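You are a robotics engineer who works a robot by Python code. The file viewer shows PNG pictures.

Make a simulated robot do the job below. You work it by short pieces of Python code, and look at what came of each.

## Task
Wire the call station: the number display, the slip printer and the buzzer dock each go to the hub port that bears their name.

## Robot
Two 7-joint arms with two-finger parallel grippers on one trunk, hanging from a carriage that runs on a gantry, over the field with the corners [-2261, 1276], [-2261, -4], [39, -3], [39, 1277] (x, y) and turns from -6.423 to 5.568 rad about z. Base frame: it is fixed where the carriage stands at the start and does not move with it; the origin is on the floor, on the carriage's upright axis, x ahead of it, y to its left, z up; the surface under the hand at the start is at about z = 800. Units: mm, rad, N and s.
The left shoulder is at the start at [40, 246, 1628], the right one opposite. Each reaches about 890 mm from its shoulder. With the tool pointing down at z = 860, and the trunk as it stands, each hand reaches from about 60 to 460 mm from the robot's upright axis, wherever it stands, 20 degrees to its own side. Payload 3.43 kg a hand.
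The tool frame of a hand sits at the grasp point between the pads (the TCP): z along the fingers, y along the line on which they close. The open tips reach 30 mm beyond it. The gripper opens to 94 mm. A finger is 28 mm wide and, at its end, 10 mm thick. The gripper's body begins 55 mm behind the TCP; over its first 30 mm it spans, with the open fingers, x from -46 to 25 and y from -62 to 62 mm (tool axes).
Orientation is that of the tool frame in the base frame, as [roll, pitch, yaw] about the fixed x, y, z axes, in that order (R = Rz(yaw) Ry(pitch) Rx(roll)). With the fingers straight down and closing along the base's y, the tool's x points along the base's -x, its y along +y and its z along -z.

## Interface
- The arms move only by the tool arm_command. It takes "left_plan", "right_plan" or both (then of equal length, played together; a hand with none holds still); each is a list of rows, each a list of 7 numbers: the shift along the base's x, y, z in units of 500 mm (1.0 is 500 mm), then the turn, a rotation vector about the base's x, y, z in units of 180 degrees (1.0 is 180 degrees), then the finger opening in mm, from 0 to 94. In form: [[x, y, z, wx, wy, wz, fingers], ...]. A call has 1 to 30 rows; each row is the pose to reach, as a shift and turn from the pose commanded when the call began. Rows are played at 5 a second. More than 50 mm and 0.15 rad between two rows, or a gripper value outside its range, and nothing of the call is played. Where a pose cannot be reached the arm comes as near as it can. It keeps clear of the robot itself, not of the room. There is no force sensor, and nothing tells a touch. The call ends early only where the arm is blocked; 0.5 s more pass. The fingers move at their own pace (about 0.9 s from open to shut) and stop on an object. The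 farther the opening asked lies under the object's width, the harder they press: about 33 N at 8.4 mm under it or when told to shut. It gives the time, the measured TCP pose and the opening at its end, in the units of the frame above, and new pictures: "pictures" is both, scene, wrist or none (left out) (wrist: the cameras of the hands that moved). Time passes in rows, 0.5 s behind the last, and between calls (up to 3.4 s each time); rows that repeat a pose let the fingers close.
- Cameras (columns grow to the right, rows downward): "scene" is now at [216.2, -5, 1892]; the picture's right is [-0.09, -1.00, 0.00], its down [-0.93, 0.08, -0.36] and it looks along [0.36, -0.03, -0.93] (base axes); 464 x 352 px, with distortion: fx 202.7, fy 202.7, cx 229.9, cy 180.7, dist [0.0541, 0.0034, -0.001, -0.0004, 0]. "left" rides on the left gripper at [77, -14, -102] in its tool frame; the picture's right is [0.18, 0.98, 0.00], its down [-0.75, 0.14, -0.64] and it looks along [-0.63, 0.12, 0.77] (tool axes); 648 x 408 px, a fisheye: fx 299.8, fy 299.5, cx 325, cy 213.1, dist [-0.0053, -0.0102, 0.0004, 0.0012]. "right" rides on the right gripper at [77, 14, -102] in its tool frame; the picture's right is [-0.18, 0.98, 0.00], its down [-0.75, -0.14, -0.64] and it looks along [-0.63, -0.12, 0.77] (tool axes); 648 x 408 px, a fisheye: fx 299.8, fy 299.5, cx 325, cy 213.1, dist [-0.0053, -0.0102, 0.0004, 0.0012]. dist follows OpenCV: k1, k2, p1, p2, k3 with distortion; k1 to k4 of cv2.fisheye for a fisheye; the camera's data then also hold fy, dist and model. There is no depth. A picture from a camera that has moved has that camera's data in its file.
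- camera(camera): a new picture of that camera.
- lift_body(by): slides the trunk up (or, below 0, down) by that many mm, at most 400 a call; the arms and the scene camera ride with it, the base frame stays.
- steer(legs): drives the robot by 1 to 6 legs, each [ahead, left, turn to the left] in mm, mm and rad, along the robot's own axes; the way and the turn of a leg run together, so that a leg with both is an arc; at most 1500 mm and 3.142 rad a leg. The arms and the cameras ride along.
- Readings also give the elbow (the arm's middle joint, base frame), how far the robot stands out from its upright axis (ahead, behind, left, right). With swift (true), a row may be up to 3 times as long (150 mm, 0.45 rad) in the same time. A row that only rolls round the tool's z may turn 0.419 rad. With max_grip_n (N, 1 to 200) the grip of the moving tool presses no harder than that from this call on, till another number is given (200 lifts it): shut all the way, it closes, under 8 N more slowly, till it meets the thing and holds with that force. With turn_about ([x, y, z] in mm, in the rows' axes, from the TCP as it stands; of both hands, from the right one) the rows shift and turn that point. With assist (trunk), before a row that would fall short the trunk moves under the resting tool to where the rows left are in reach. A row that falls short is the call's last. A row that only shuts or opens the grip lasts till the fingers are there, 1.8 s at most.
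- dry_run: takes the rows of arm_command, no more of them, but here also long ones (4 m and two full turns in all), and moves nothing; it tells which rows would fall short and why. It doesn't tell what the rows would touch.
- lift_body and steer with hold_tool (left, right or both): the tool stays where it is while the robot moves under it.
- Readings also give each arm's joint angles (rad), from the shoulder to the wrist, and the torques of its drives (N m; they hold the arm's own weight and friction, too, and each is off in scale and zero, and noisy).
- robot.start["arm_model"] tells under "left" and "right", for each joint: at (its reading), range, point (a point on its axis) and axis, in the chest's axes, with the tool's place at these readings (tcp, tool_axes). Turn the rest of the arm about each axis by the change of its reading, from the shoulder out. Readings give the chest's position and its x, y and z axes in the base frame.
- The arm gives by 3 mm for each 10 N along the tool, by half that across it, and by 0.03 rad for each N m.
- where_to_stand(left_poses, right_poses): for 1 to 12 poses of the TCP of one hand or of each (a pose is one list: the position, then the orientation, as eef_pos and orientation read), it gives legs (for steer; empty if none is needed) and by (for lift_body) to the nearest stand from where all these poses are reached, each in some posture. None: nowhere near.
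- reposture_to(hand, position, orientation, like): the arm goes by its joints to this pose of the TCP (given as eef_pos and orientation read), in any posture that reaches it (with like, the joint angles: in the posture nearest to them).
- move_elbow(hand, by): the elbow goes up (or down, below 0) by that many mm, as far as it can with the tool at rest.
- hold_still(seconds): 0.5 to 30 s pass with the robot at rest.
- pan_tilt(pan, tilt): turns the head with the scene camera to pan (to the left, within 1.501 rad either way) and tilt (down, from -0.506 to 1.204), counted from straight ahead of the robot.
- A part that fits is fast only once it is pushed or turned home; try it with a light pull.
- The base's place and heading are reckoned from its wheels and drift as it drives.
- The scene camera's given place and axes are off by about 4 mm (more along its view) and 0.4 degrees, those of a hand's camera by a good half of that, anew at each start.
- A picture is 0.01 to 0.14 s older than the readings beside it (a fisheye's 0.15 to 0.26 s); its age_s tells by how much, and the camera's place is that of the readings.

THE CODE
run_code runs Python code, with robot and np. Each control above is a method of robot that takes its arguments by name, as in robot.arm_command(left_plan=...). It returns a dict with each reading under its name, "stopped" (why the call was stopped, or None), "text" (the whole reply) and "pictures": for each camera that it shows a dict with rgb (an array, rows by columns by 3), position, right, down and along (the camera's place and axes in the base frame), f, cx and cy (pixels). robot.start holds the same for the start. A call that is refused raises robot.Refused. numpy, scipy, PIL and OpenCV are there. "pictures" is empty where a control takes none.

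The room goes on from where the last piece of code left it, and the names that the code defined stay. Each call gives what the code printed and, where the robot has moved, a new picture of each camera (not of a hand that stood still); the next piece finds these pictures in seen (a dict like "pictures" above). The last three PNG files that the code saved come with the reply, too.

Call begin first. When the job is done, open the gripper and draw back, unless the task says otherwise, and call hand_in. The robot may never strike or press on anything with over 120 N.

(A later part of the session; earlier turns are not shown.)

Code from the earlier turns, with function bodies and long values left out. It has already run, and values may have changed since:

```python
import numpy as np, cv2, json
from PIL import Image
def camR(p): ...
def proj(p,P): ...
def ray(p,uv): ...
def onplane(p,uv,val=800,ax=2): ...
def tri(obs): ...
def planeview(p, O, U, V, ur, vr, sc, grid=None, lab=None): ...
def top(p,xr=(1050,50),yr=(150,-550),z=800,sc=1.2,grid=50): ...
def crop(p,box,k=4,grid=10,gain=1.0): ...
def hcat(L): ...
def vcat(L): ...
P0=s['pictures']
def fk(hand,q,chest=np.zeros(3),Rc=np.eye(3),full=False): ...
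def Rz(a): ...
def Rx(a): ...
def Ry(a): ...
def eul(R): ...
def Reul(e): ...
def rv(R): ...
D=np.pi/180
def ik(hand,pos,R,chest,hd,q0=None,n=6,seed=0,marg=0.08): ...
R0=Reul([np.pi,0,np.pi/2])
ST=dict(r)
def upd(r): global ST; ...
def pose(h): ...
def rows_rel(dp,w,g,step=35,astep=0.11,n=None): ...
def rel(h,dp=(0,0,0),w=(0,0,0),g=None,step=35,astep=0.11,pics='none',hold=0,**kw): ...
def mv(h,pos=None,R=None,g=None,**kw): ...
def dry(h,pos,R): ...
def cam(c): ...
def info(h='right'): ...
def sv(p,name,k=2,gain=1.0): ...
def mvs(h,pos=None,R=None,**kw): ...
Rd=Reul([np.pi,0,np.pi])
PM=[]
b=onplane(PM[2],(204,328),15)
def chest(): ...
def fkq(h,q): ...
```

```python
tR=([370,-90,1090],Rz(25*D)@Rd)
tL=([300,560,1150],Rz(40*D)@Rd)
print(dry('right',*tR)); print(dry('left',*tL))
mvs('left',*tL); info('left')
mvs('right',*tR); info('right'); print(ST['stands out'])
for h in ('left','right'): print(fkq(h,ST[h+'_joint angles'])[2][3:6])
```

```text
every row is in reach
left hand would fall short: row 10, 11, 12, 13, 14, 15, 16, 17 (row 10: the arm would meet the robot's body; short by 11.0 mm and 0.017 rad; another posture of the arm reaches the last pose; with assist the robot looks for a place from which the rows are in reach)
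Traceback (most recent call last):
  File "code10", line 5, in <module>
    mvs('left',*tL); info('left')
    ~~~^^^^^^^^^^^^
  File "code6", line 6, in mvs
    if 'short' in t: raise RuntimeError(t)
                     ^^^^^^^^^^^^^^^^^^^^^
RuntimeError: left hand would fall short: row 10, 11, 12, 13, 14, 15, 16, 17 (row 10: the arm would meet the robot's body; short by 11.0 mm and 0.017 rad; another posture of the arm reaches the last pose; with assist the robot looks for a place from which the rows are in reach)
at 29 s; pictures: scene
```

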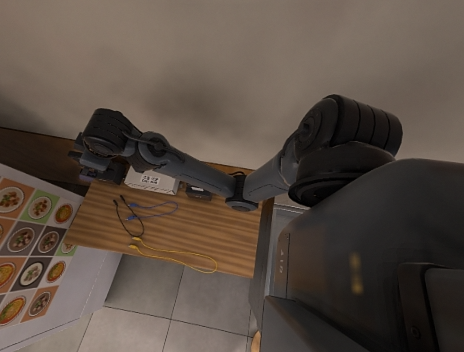

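```python
tL=([340,560,1120],Rz(45*D)@Ry(-15*D)@Rd)
print(dry('left',*tL))
mvs('left',*tL); info('left')
mvs('right',*tR); info('right'); print(ST['stands out'])
for h in ('left','right'): print(fkq(h,ST[h+'_joint angles'])[2][3:6])
```

```text
every row is in reach
left [ 339.6  558.4 1119.6] eul [ 180.    15.  -134.9] gap 93.8 q [-0.056, -0.094, 0.902, 1.81, -0.15, -1.44, 0.016] elb [77.7, 243.3, 1286.1] chest [38.8, 4.2, 1628.5] t 33.1
mv err [-4.1 -1.3  1.5] [-0.002  0.007 -0.002]
right [ 374.1  -88.7 1088.5] eul [-180.     0.4 -154.9] gap 94.1 q [-0.176, 0.08, -0.442, 1.82, -0.073, -1.623, 0.096] elb [49.3, -254.2, 1289.0] chest [38.8, 4.1, 1628.5] t 35.9
[385.0, 94.0, 606.0, 325.0]
[[  75.203  243.261 1288.304]
 [ 248.842  468.941 1294.27 ]
 [ 304.575  522.71  1304.459]]
[[  50.588 -255.752 1290.01 ]
 [ 305.137 -129.186 1274.68 ]
 [ 372.282  -89.417 1279.022]]
at 36 s; pictures: scene, right, left
```

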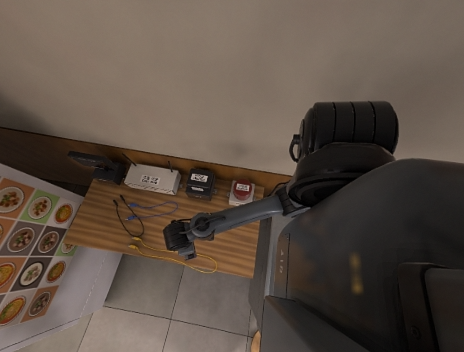

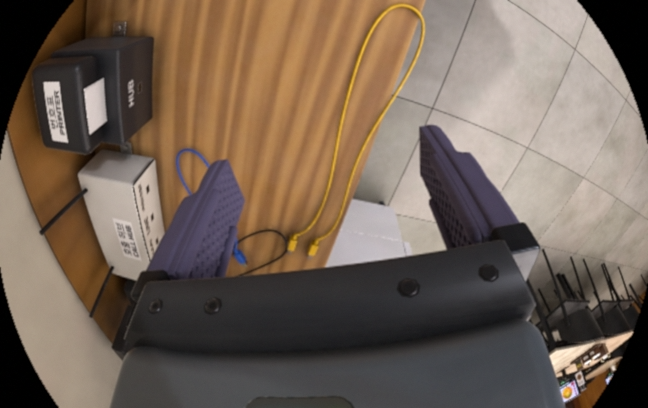

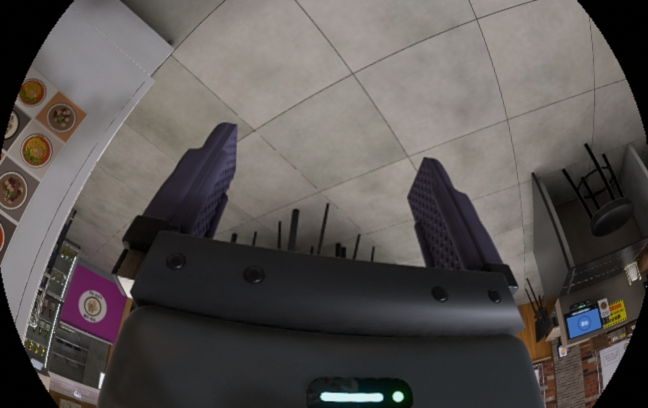

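```python
r=upd(robot.steer(legs=[[0,0,-0.8]])); print(ST['robot x, y, heading'],ST['stands out']); info('left');info('right')
r=upd(robot.pan_tilt(pan=-1.2,tilt=1.0)); PA=r['pictures']['scene']; sv(PA,'a.png')
```

```text
[39.7, 4.1, -0.783] [385.0, 94.0, 606.0, 325.0]
left [ 644.8  178.3 1120.1] eul [179.7  14.9 179.4] gap 93.8 q [-0.059, -0.091, 0.897, 1.81, -0.147, -1.44, 0.019] elb [235.8, 146.5, 1287.4] chest [38.7, 4.0, 1628.5] t 38.2
right [ 206.9 -300.1 1088.5] eul [179.8   0.4 159.6] gap 94.1 q [-0.178, 0.079, -0.44, 1.822, -0.075, -1.621, 0.094] elb [-138.3, -184.8, 1288.8] chest [38.7, 4.0, 1628.5] t 38.2
at 39 s; pictures: scene, right, left, a.png
```

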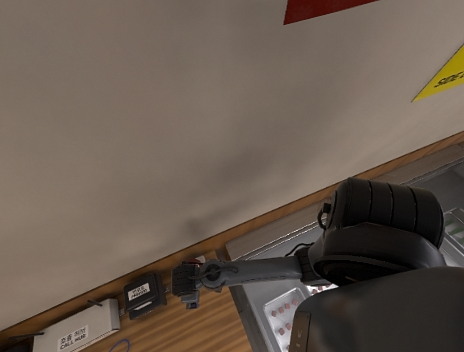

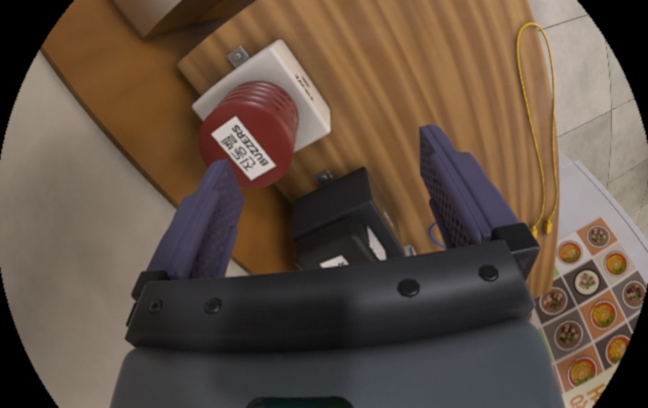

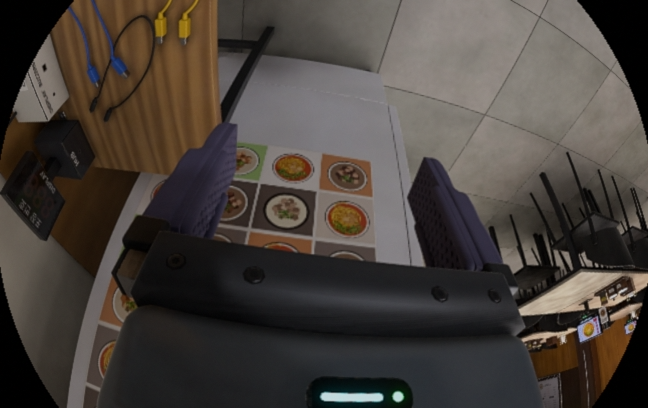

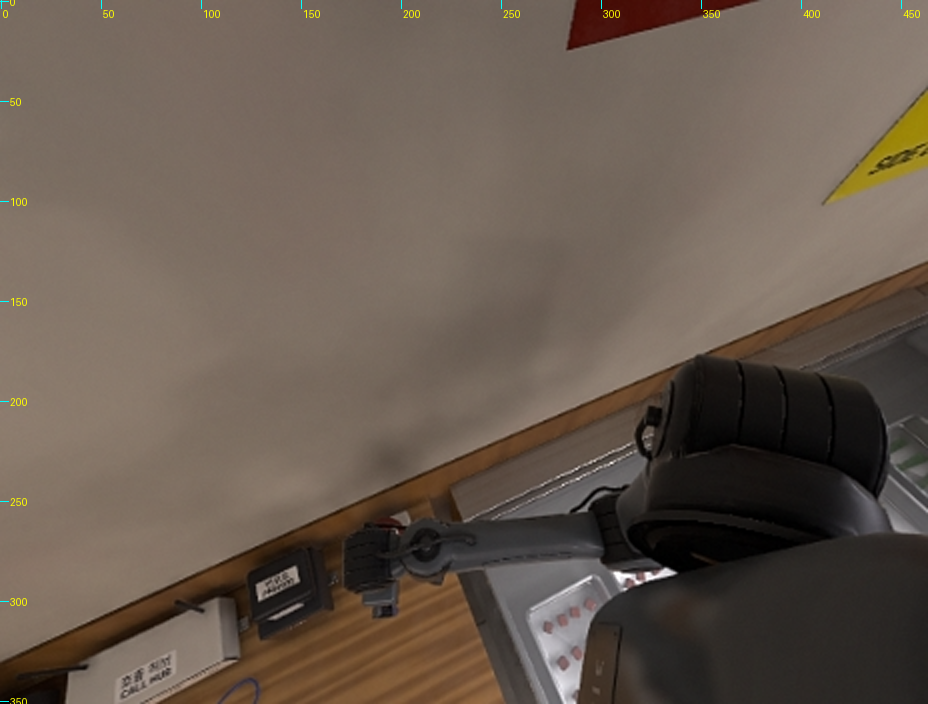

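```python
r=upd(robot.pan_tilt(pan=0.3,tilt=1.2)); PB=r['pictures']['scene']; sv(PB,'a.png')
r=upd(robot.pan_tilt(pan=-1.5,tilt=1.2)); PC=r['pictures']['scene']; sv(PC,'b.png')
print(PA['position'],PB['position'],PC['position'])
for z in (800,900,1000,1100): print(z,onplane(PA,(225,244),z))
```

```text
[ 124.6 -173.4 1904.6] [ 202.7 -135.  1891.7] [ 116.2 -151.5 1891.7]
800 [  25.809 -464.632  800.   ]
900 [  34.753 -438.267  900.   ]
1000 [  43.696 -411.902 1000.   ]
1100 [  52.64  -385.536 1100.   ]
at 44 s; pictures: scene, a.png, b.png
```

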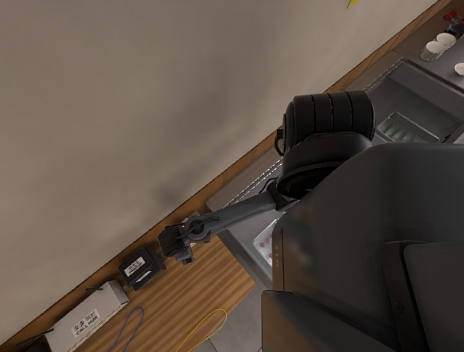

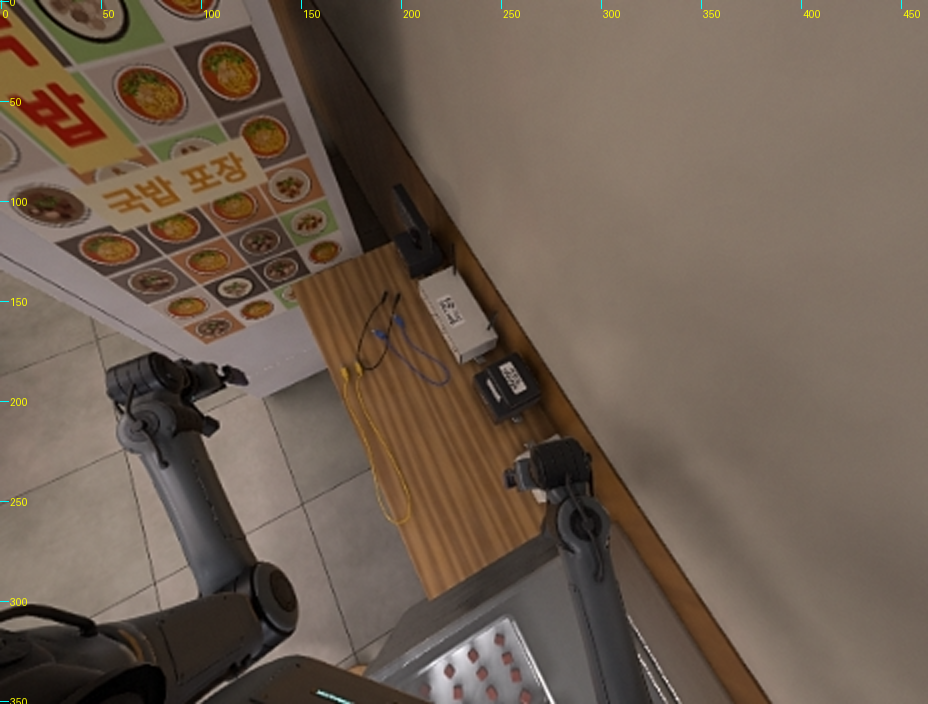

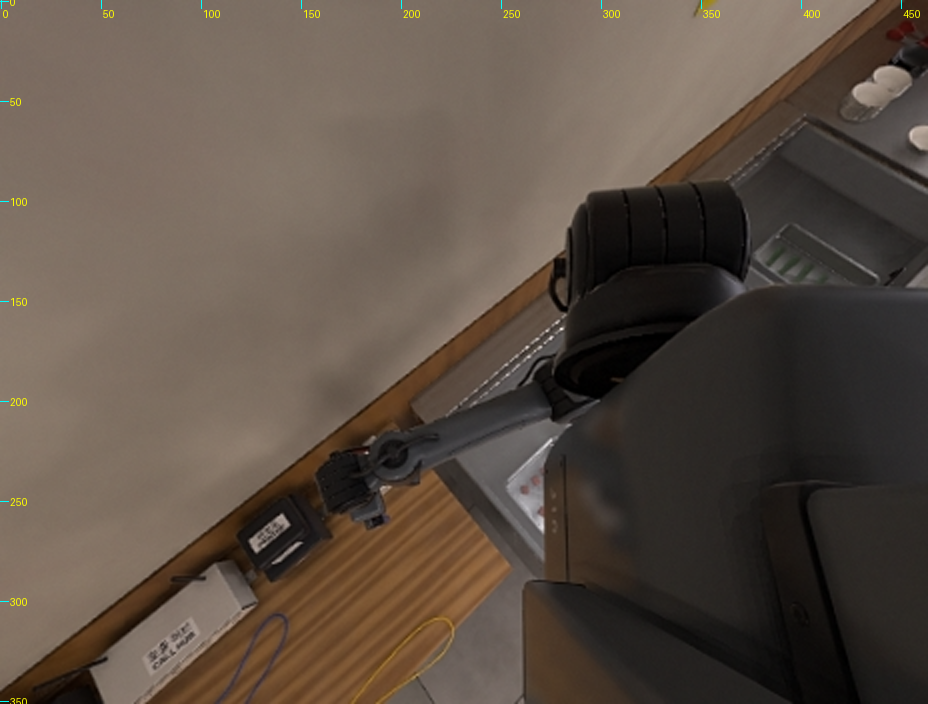

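```python
print([onplane(P0['scene'],uv,26,0) for uv in [(187,310),(250,303),(310,297)]])
print([onplane(PB,uv,26,0) for uv in [(185,335),(230,308),(272,285)]])
print(tri([(PA,(225,244)),(PC,(205,203))]))
print('wainscot top',[onplane(PB,(386,351),z) for z in (900,1000,1100)],[onplane(seen['right'],(120,150),z) for z in (900,950,1000)])
sv(seen['right'],'a.png')
```

```text
[array([ 26.   , 210.141, 788.279]), array([ 26.   , -81.712, 790.5  ]), array([  26.   , -366.899,  781.273])]
[array([ 26.   , 182.469, 778.708]), array([ 26.   , -42.964, 814.402]), array([  26.   , -252.685,  876.22 ])]
(array([  30.056, -458.248,  817.725]), [array([-0.3,  0.5]), array([ 0.2, -0.6])])
wainscot top [array([-342.218, -514.77 ,  900.   ]), array([-287.27 , -476.475, 1000.   ]), array([-232.323, -438.18 , 1100.   ])] [array([ 124.802, -556.994,  900.   ]), array([ 127.205, -506.154,  950.   ]), array([ 129.608, -455.314, 1000.   ])]
at 44 s; pictures: a.png
```

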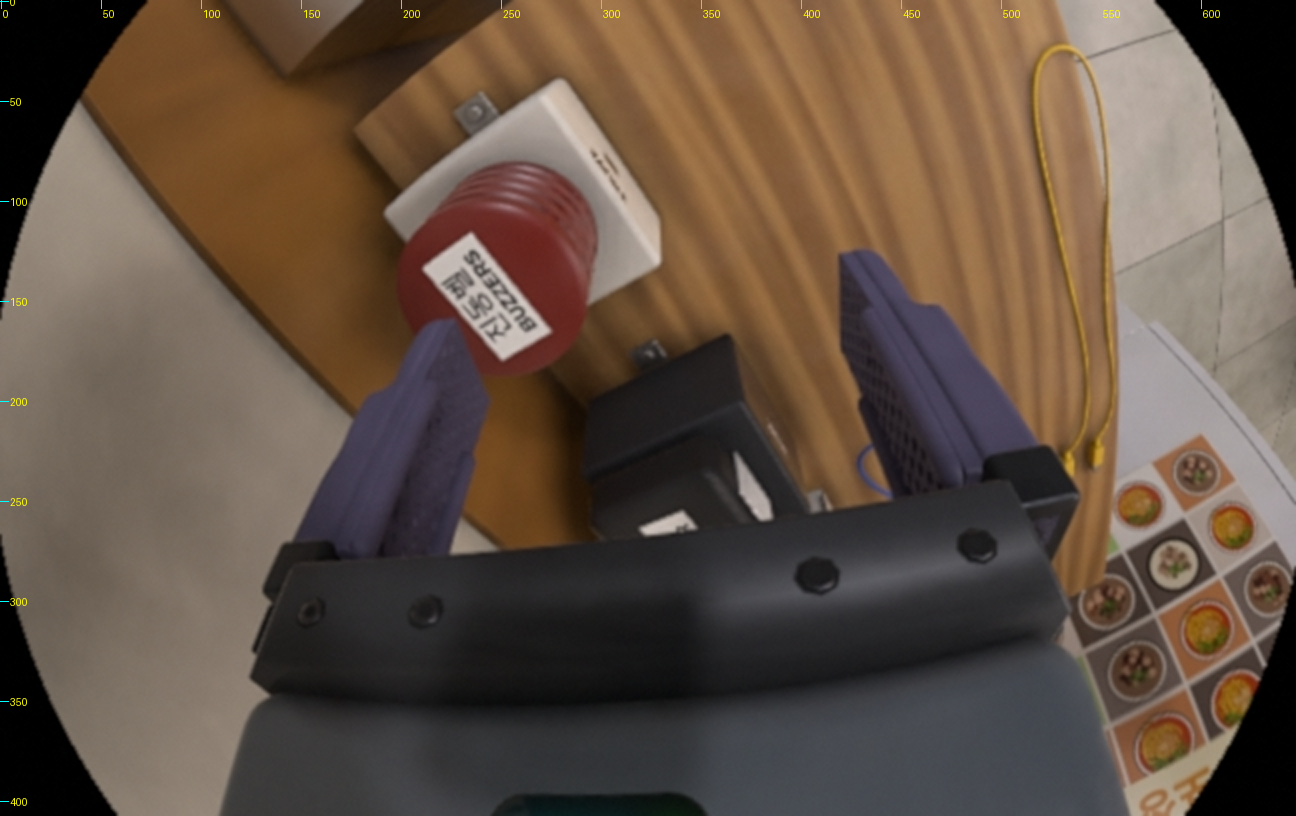

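```python
r=upd(robot.steer(legs=[[0,0,-0.787]])); print(ST['robot x, y, heading'],ST['stands out']); info('left');info('right')
p,R=pose('right')
R1=Rz(np.pi)@Ry(-35*D)@Rd   # leaning toward -x
R1=Rz(-150*D)@Ry(-25*D)@Rd
print(R1[:,2],dry('right',[-500,-300,1170],R1))
mvs('right',[-500,-300,1170],R1); info('right')
R2=Rz(-170*D)@Ry(-95*D)@Rd
print(R2[:,2],dry('right',[-950,-200,1600],R2))
r=upd(robot.pan_tilt(pan=-1.3,tilt=0.7)); sv(r['pictures']['scene'],'a.png')
```

```text
[38.5, 2.5, -1.579] [385.0, 94.0, 606.0, 325.0]
left [ 588.7 -306.1 1120.6] eul [179.8  15.  134.1] gap 93.8 q [-0.058, -0.093, 0.899, 1.81, -0.148, -1.44, 0.019] elb [281.6, -36.5, 1289.0] chest [38.8, 4.1, 1628.5] t 46.0
right [ -59.  -328.  1088.1] eul [179.9   0.3 114.2] gap 94.1 q [-0.178, 0.079, -0.44, 1.822, -0.075, -1.621, 0.094] elb [-217.7, -1.1, 1292.0] chest [38.8, 4.1, 1628.5] t 46.0
[-0.366 -0.211 -0.906] every row is in reach
right [-501.2 -299.5 1168.8] eul [-180.    25.    29.8] gap 94.1 q [-0.279, 0.009, 0.583, 2.012, 0.279, -1.391, 0.23] elb [-226.8, 33.1, 1294.7] chest [38.8, 4.1, 1628.5] t 49.5
[-0.981 -0.173  0.087] every row is in reach
at 51 s; pictures: scene, right, left, a.png
```

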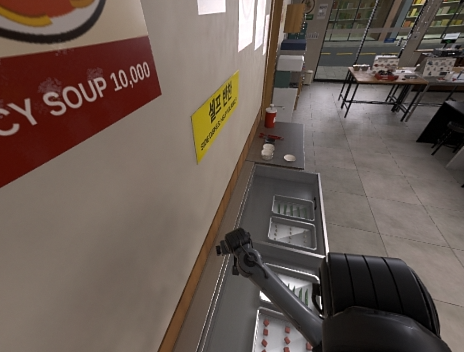

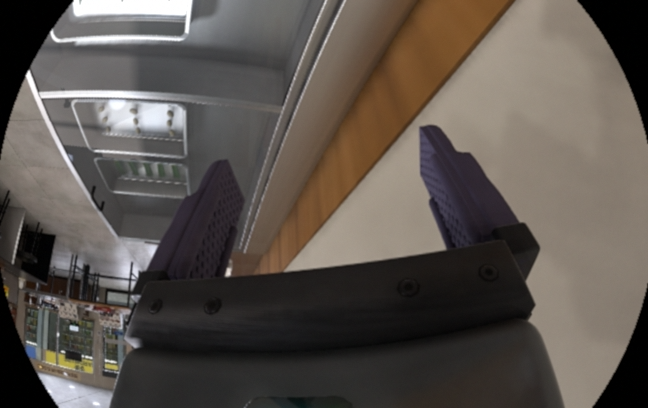

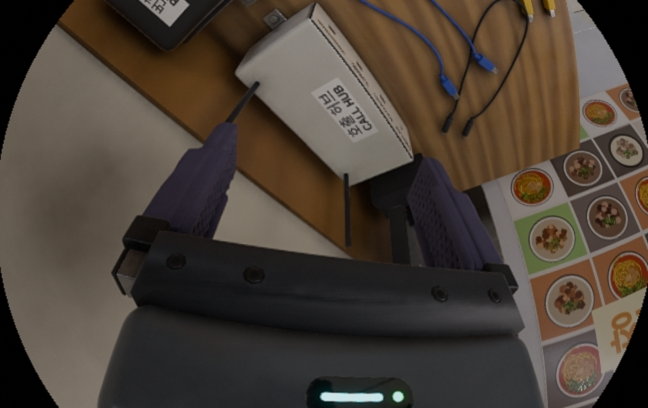

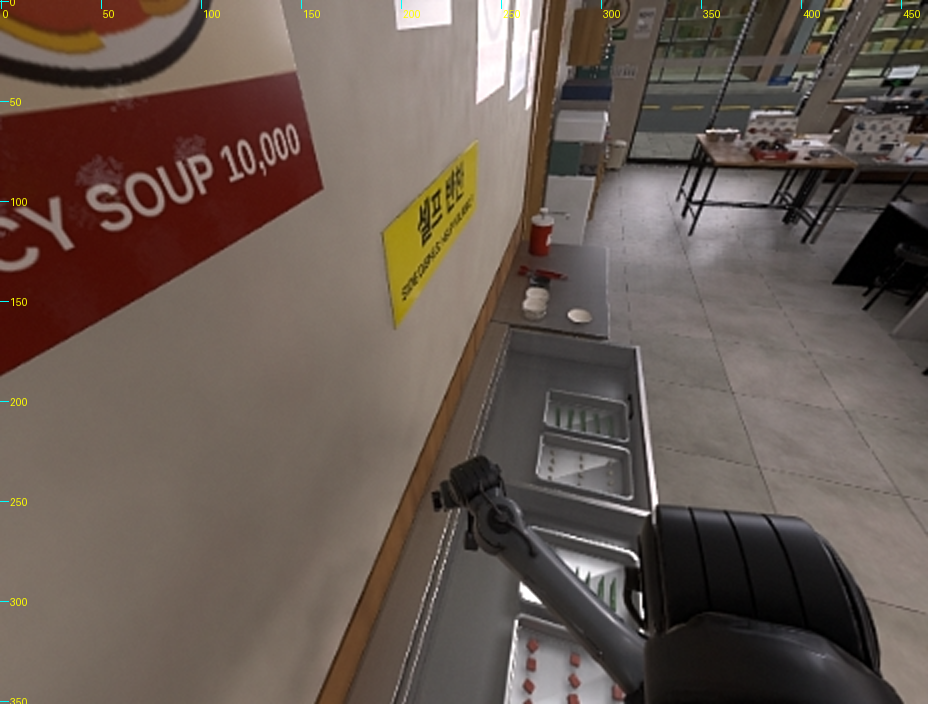

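```python
mvs('right',[-950,-200,1650],R2); info('right')
print(fkq('right',ST['right_joint angles'])[2][3:6], ST['stands out'])
r=upd(robot.pan_tilt(pan=0.9,tilt=1.1))
print(dry('left',[620,-130,1100],Rz(0)@Ry(-15*D)@Reul([np.pi,0,120*D])))
mvs('left',[620,-130,1100],Ry(-15*D)@Reul([np.pi,0,120*D])); info('left')
r=upd(robot.lift_body(by=-250,hold_tool='left')); info('left'); info('right')
```

```text
right [-949.8 -199.9 1650.4] eul [  -2.9   85.  -172.8] gap 94.1 q [0.089, 0.86, 1.192, 1.417, 0.101, -0.62, 0.129] elb [-484.6, -63.4, 1428.8] chest [38.9, 4.1, 1628.8] t 55.3
[[-483.289  -63.12  1431.52 ]
 [-706.516 -150.583 1585.057]
 [-764.124 -167.099 1635.234]] [362.0, 94.0, 606.0, 1029.0]
every row is in reach
left [ 620.9 -130.6 1098.8] eul [166.9   7.6 119.1] gap 93.8 q [-0.272, -0.168, 1.143, 1.89, -0.344, -1.375, -0.248] elb [255.7, 43.0, 1297.9] chest [38.8, 4.1, 1628.8] t 59.5
left [ 621.3 -130.4 1098.1] eul [166.9   7.6 119.1] gap 93.8 q [0.002, -0.194, 1.386, 2.217, -0.407, -1.784, -0.48] elb [251.7, -44.5, 1154.6] chest [39.7, 4.7, 1492.1] t 62.2
right [-950.  -201.3 1514.5] eul [  -2.9   85.2 -172.7] gap 94.1 q [0.086, 0.86, 1.192, 1.417, 0.101, -0.621, 0.131] elb [-482.6, -61.7, 1295.2] chest [39.7, 4.7, 1492.1] t 62.2
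at 62 s; pictures: scene, right, left
```

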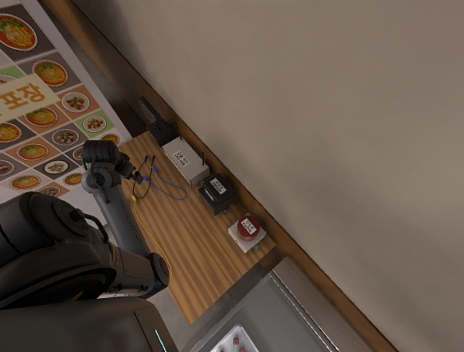

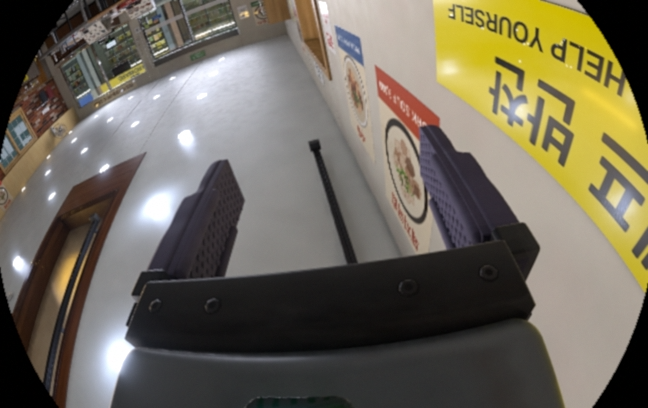

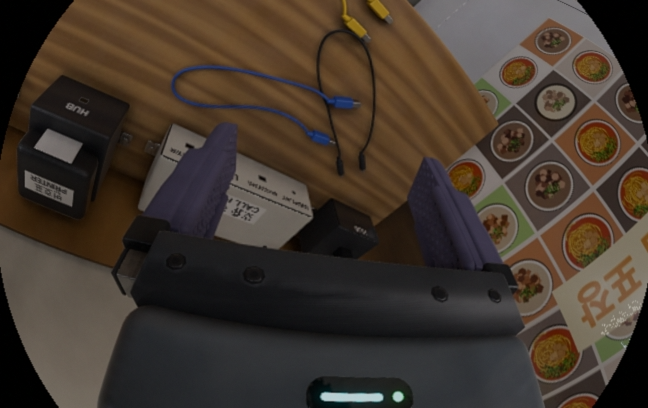

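```python
r=upd(robot.lift_body(by=-170)); info('left'); info('right')
print(dry('left',[700,-200,900],R0))
mvs('left',[700,-200,900],R0); info('left')
V={}
V['h1']=cam('left'); sv(V['h1'],'a.png')
```

```text
left [ 621.7 -130.8  928.3] eul [166.9   7.6 119.1] gap 93.8 q [0.0, -0.194, 1.384, 2.213, -0.403, -1.78, -0.48] elb [248.7, -42.1, 987.8] chest [39.1, 3.9, 1321.8] t 64.9
right [-950.4 -199.7 1345. ] eul [  -2.9   85.2 -172.7] gap 94.1 q [0.087, 0.859, 1.194, 1.419, 0.101, -0.62, 0.129] elb [-480.6, -64.2, 1122.9] chest [39.1, 3.9, 1321.8] t 64.9
every row is in reach
left [ 700.  -198.4  901. ] eul [-179.7   -0.2   90.3] gap 93.8 q [0.204, 0.157, 1.374, 1.705, -0.487, -1.946, -0.904] elb [365.3, -109.2, 1001.1] chest [39.2, 3.8, 1321.8] t 66.6
at 67 s; pictures: scene, right, left, a.png
```

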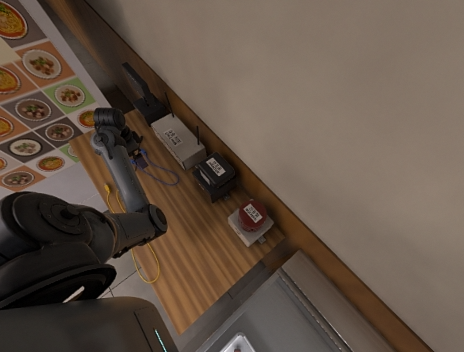

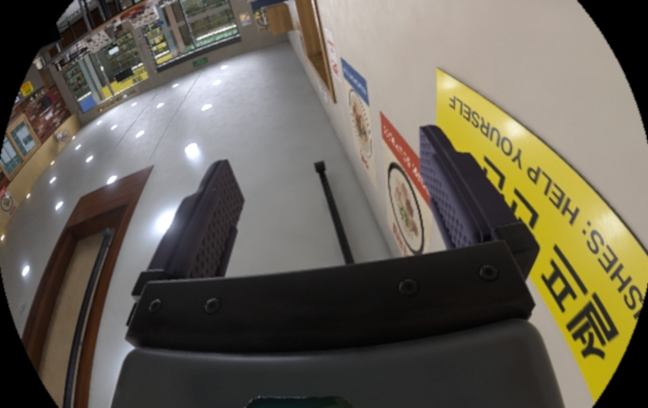

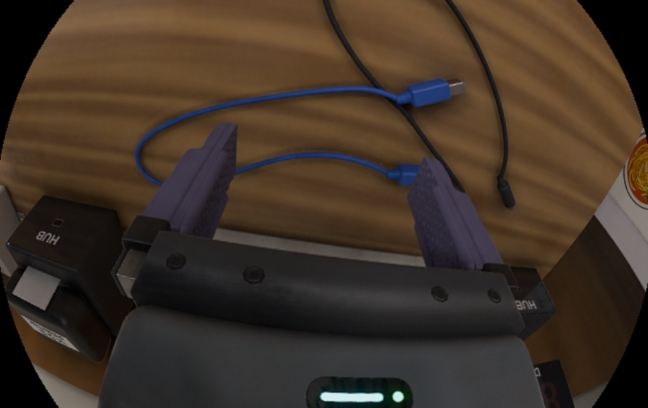

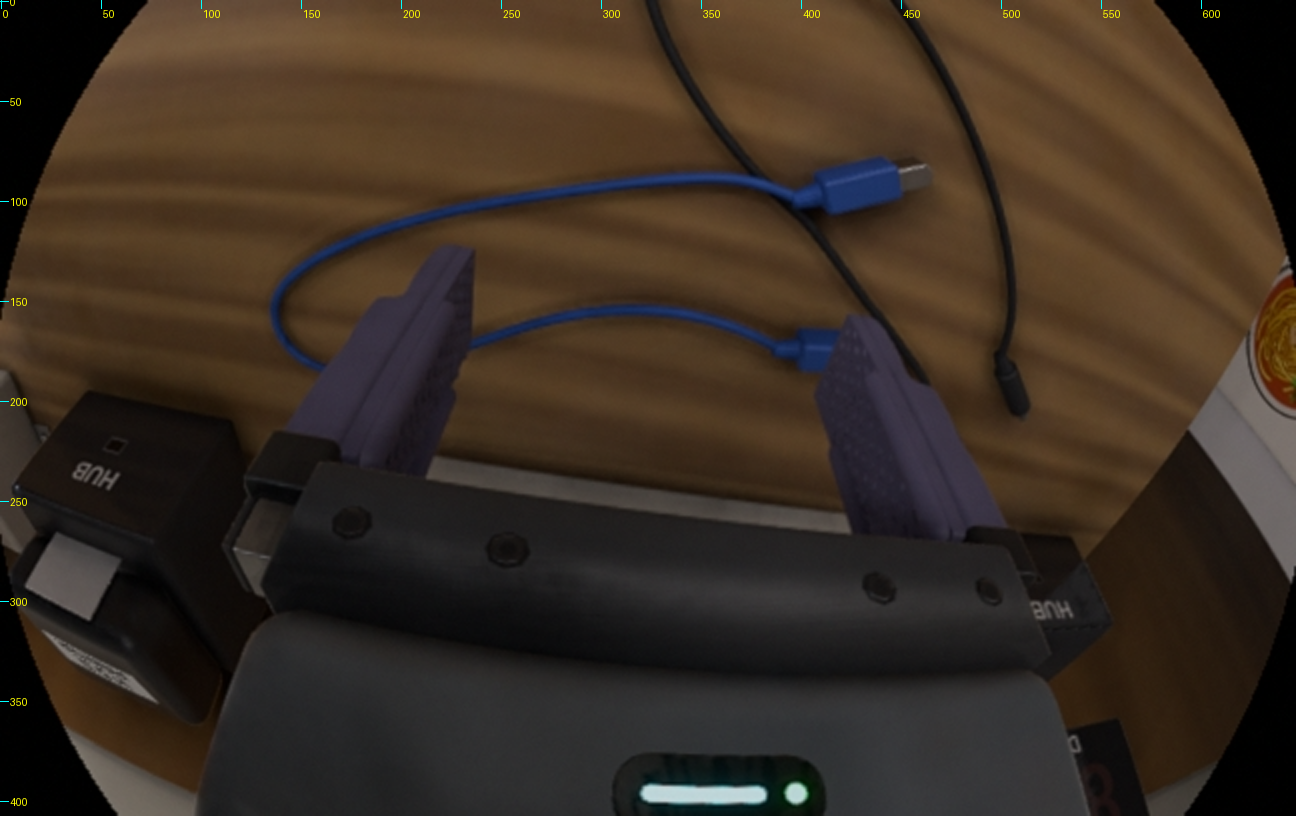

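```python
r=upd(robot.move_elbow(hand='left',by=120)); info('left')
def Rt(a=0,b=0,yaw=0): # a: fingers lean toward the plug's tip (-y), b: fingers lean toward +x; yaw about z
    return Rz(yaw*D)@Ry(-b*D)@Rx(-a*D)@R0
print(Rt(25)[:,2],Rt(0,20)[:,2])
mvs('left',[740,-260,875],Rt(22)); info('left')
V['h2']=cam('left'); sv(V['h2'],'a.png',gain=1.3)
mvs('left',[660,-260,875],Rt(22)); info('left')
V['h3']=cam('left'); sv(V['h3'],'b.png',gain=1.3)
```

```text
left [ 699.3 -200.1  900.3] eul [-179.9    0.1   90.1] gap 93.8 q [0.271, 0.161, 1.456, 1.686, -0.702, -1.965, -0.785] elb [371.2, -130.2, 1004.4] chest [39.6, 3.2, 1321.4] t 67.6
[ 0.    -0.423 -0.906] [ 0.342 -0.    -0.94 ]
left [ 741.3 -260.8  873.6] eul [179.9  21.7  90.1] gap 93.8 q [0.45, 0.23, 1.656, 1.464, -0.688, -1.717, -0.969] elb [394.4, -174.0, 1029.7] chest [39.8, 3.2, 1321.5] t 68.8
left [ 659.3 -259.   876.5] eul [-179.8   22.1   90.2] gap 93.8 q [0.527, -0.003, 1.728, 1.754, -0.733, -1.78, -1.002] elb [315.9, -204.2, 1026.8] chest [39.6, 3.3, 1321.5] t 69.9
at 70 s; pictures: scene, left, a.png, b.png
```

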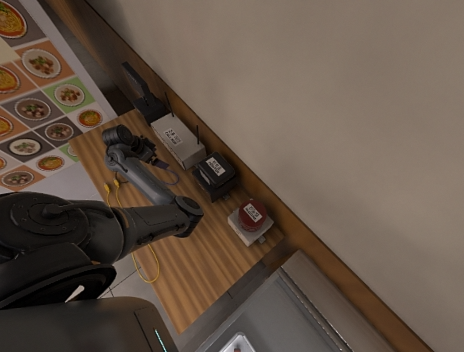

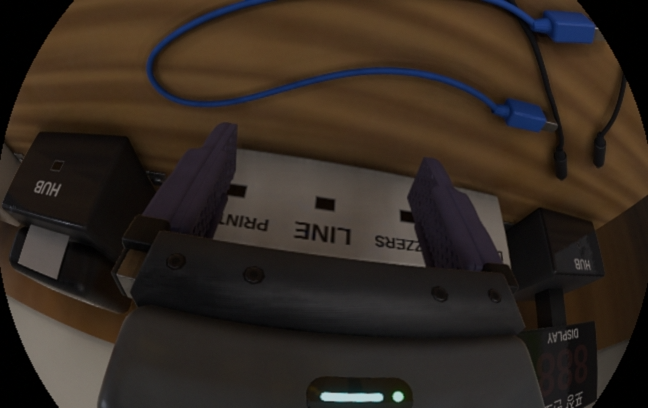

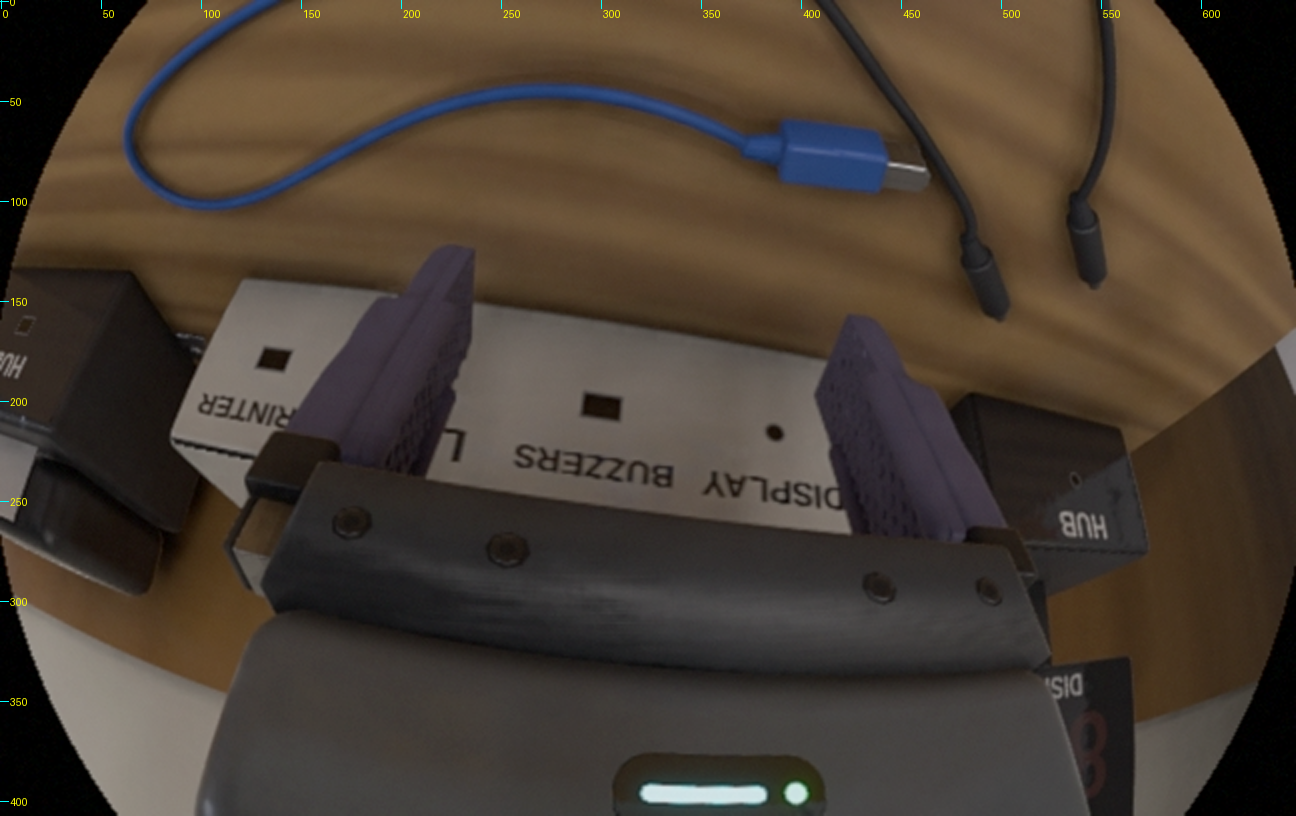

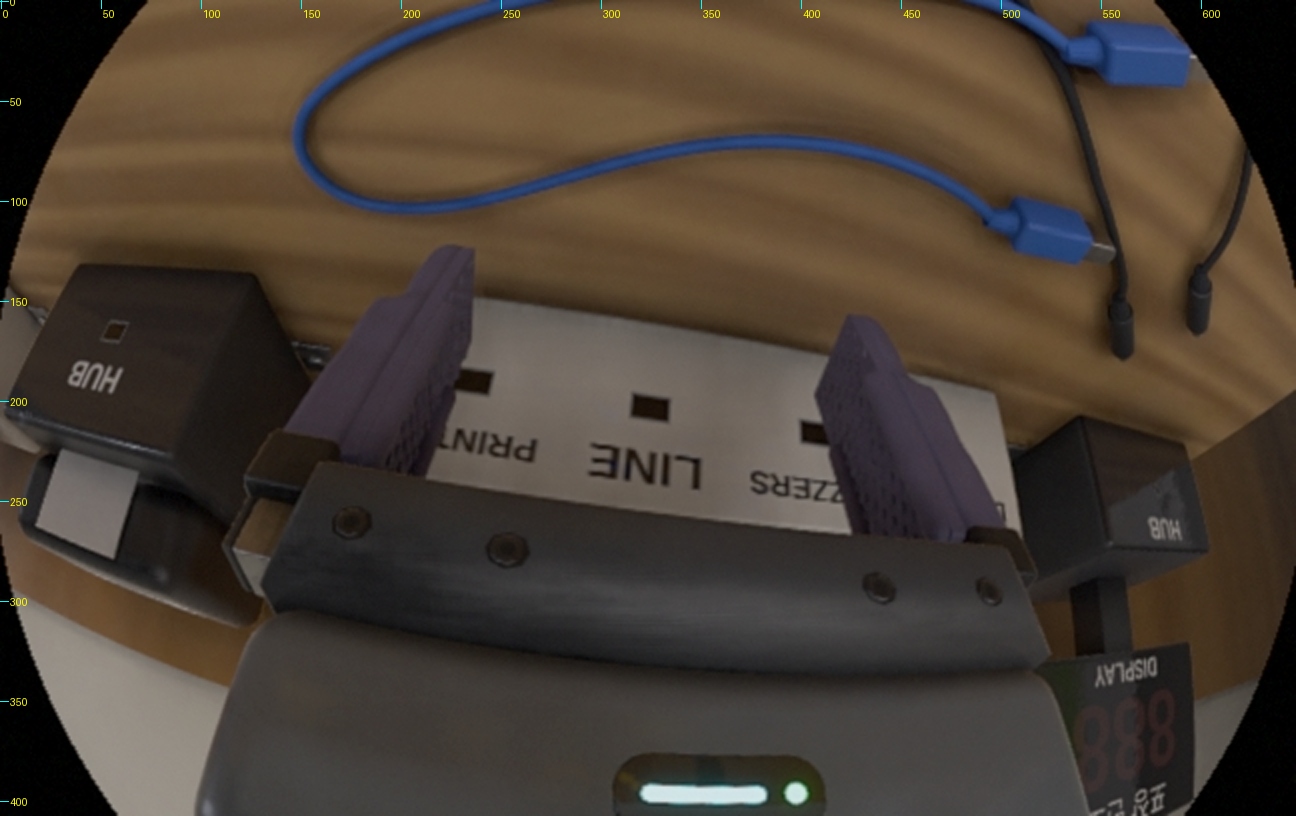

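```python
def gam(I,g): return Image.fromarray((255*(np.asarray(I)/255.)**(1/g)).astype(np.uint8))
def face(p,xr,zr=(880,790),y=-328,sc=4,grid=10): return planeview(p,[0,y,0],[1,0,0],[0,0,1],xr,zr,sc,grid)
print(tri([(V['h2'],(137,179)),(V['h3'],(236,190))]),tri([(V['h2'],(300,203)),(V['h3'],(409,216))]))
vcat([gam(face(V[k],(860,570),sc=5),1.3) for k in ('h2','h3')]).save('a.png')
vcat([gam(top(V[k],(900,730),(-120,-300),z=808,sc=4,grid=10),1.4) for k in ('h1','h2')]).save('b.png')
```

```text
(array([ 603.996, -332.517,  833.867]), [array([-0.2,  1.2]), array([ 0.2, -1.3])]) (array([ 731.996, -329.638,  836.167]), [array([-0.1,  0.7]), array([ 0.1, -0.6])])
at 70 s; pictures: a.png, b.png
```

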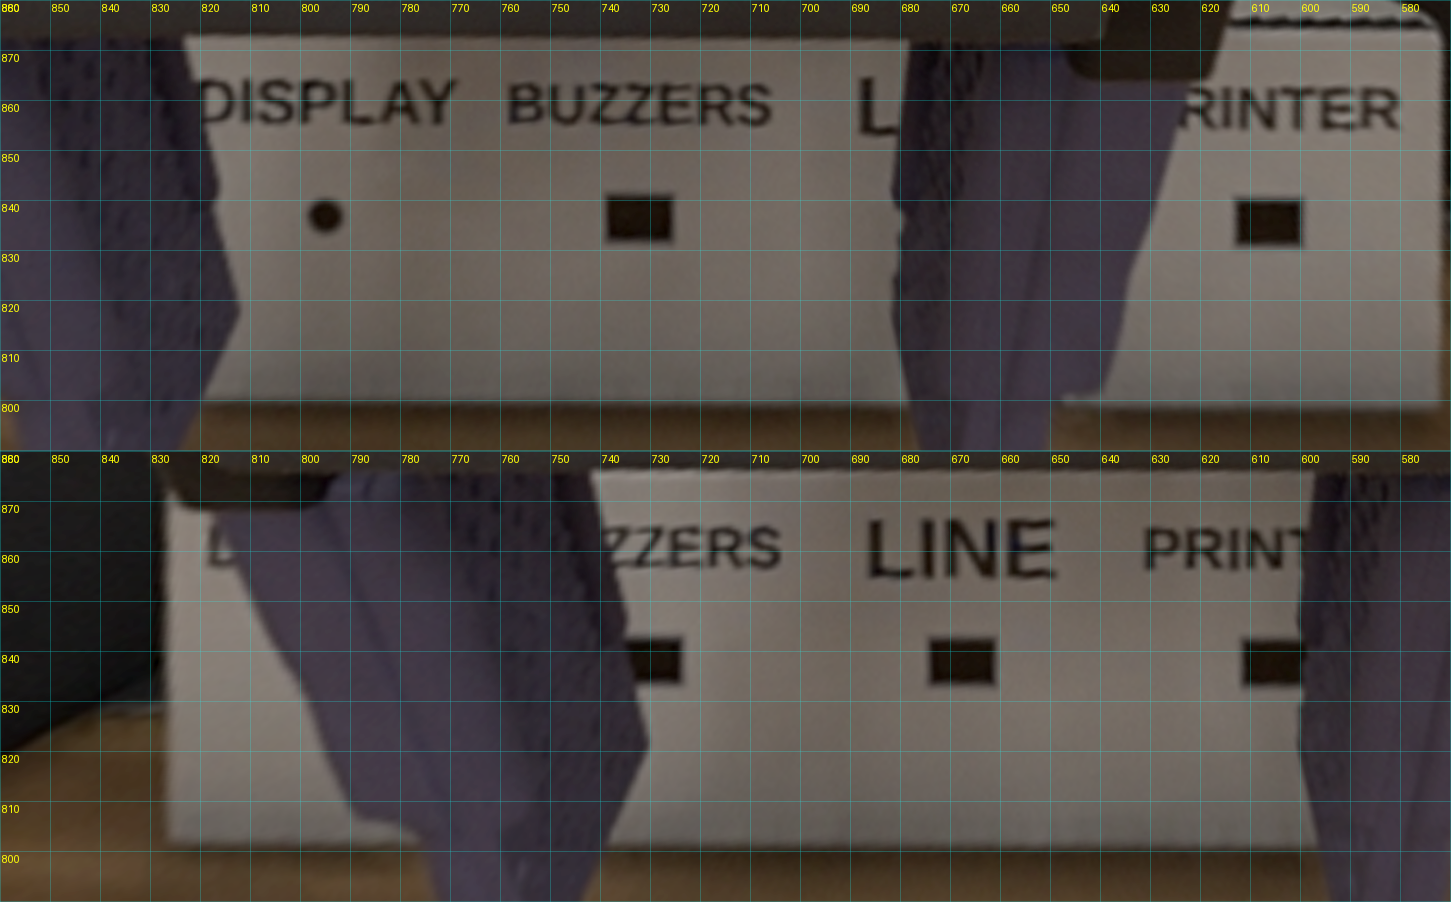

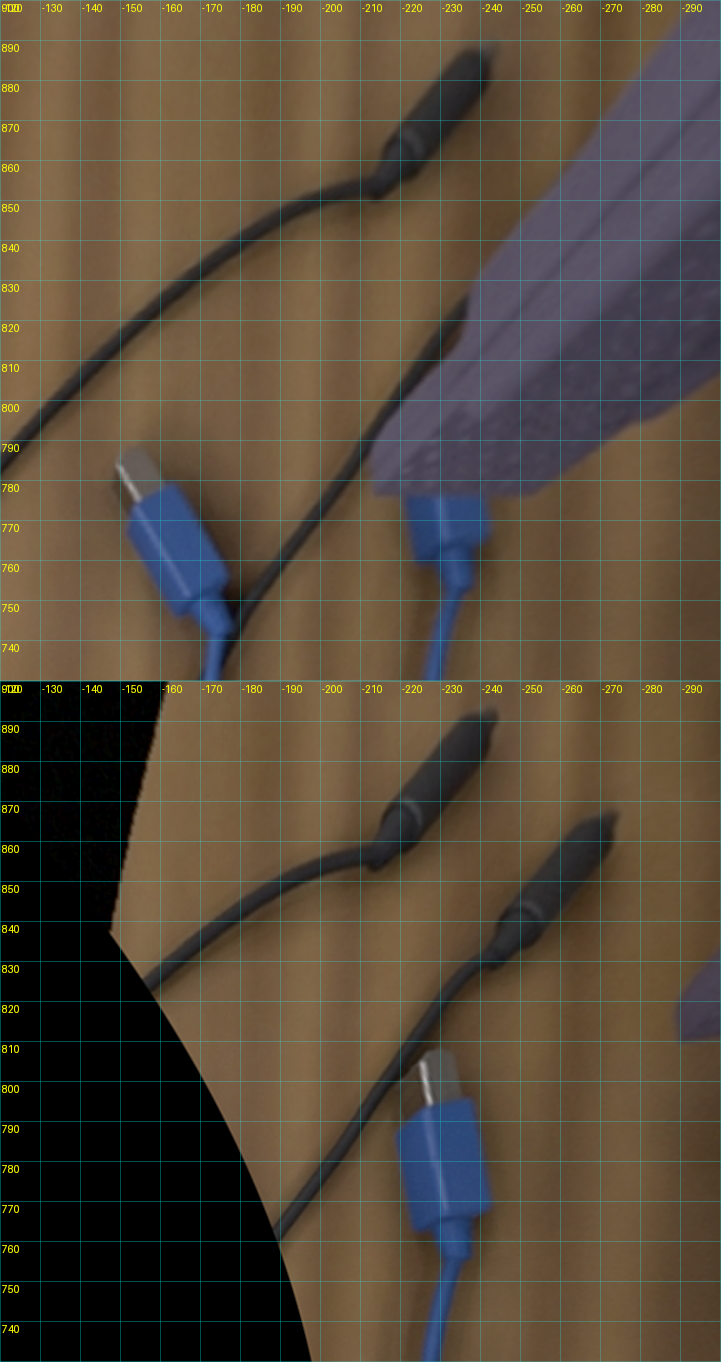

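```python
mvs('left',[660,-200,890],Rt(15)); 
r=upd(robot.lift_body(by=80,hold_tool='left')); info('left')
print(dry('left',[450,-250,875],Rt(25)))
mvs('left',[450,-250,875],Rt(25)); info('left')
V['p1']=cam('left'); sv(V['p1'],'a.png',gain=1.5)
gam(face(V['p1'],(510,360),(900,790),sc=7),1.8).save('b.png')
print(dry('left',[230,-250,875],Rt(25)))
```

```text
left [ 660.9 -200.9  889.5] eul [-179.7   15.2   89.7] gap 93.8 q [0.319, -0.003, 1.705, 1.641, -0.747, -1.653, -0.958] elb [315.8, -142.1, 1080.7] chest [39.2, 4.2, 1401.1] t 72.5
left hand would fall short: row 5, 6, 7 (row 5: the arm would meet the robot's body; short by 19.0 mm and 0.017 rad; another posture of the arm reaches the last pose; with assist the robot looks for a place from which the rows are in reach)
Traceback (most recent call last):
  File "code20", line 5, in <module>
    mvs('left',[450,-250,875],Rt(25)); info('left')
    ~~~^^^^^^^^^^^^^^^^^^^^^^^^^^^^^^
  File "code6", line 6, in mvs
    if 'short' in t: raise RuntimeError(t)
                     ^^^^^^^^^^^^^^^^^^^^^
RuntimeError: left hand would fall short: row 5, 6, 7 (row 5: the arm would meet the robot's body; short by 19.0 mm and 0.017 rad; another posture of the arm reaches the last pose; with assist the robot looks for a place from which the rows are in reach)
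at 73 s; pictures: scene, right, left
```

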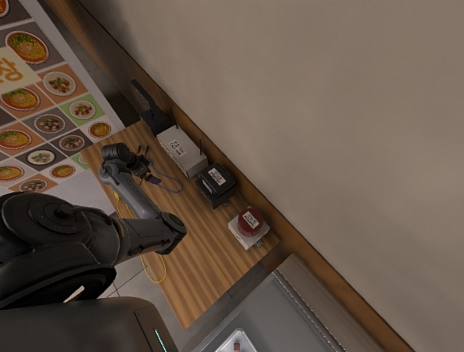

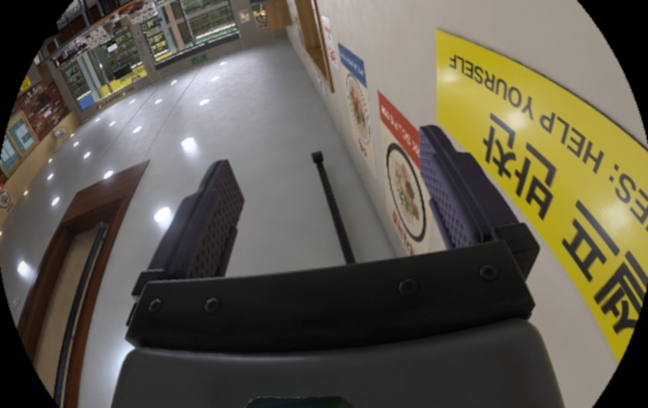

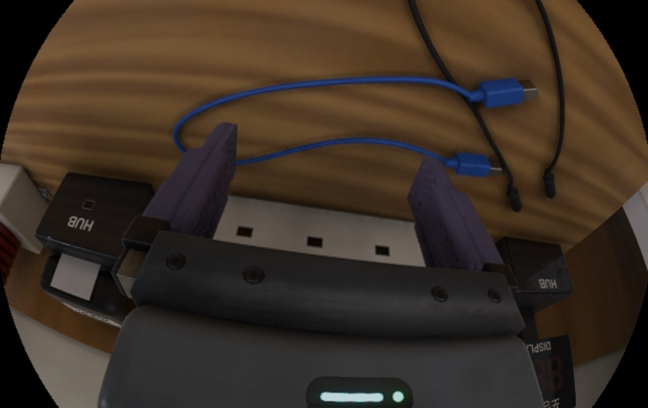

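```python
def lift_to(z,hold=True):
    by=z-ST['chest position'][2]
    if abs(by)<3: return
    r=upd(robot.lift_body(by=float(by),hold_tool='left') if hold else robot.lift_body(by=float(by)))
    if abs(ST['chest position'][2]-z)>5: print('lift short',ST['chest position'][2],z)
mvs('left',[570,-220,890],Rt(15))
lift_to(1560); info('left')
mvs('left',[440,-255,875],Rt(25)); info('left')
V['p1']=cam('left')
A=gam(face(V['p1'],(510,360),(900,790),sc=6),1.8)
print(dry('left',[230,-255,875],Rt(25)))
mvs('left',[210,-255,875],Rt(25)); info('left')
V['d1']=cam('left'); sv(V['d1'],'b.png',gain=1.3)
B=gam(face(V['d1'],(280,130),(900,790),sc=6),1.3)
hcat([A,B]).save('a.png')
```

```text
left [ 567.3 -218.3  888.9] eul [179.5  15.   90.1] gap 93.8 q [-0.058, -0.11, 1.241, 1.363, -0.572, -1.075, -0.707] elb [278.4, -28.8, 1220.0] chest [38.5, 3.9, 1557.1] t 76.8
mv err [-1.3  1.3 -3.9] [-0.    -0.006 -0.003]
left [ 441.3 -256.3  878.9] eul [-179.6   25.    90.4] gap 93.8 q [-0.452, -0.009, 0.531, 1.494, -0.499, -0.618, -0.047] elb [299.6, 87.7, 1243.9] chest [40.1, 4.3, 1560.2] t 79.0
every row is in reach
mv err [-2.1 -1.6  3.2] [0.004 0.001 0.007]
left [ 212.1 -253.4  871.8] eul [179.9  25.2  89.6] gap 93.8 q [-0.564, -0.152, -0.082, 1.567, 0.178, -0.557, -0.182] elb [232.8, 115.8, 1261.7] chest [39.9, 4.3, 1560.6] t 80.9
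at 81 s; pictures: scene, right, left, b.png, a.png
```

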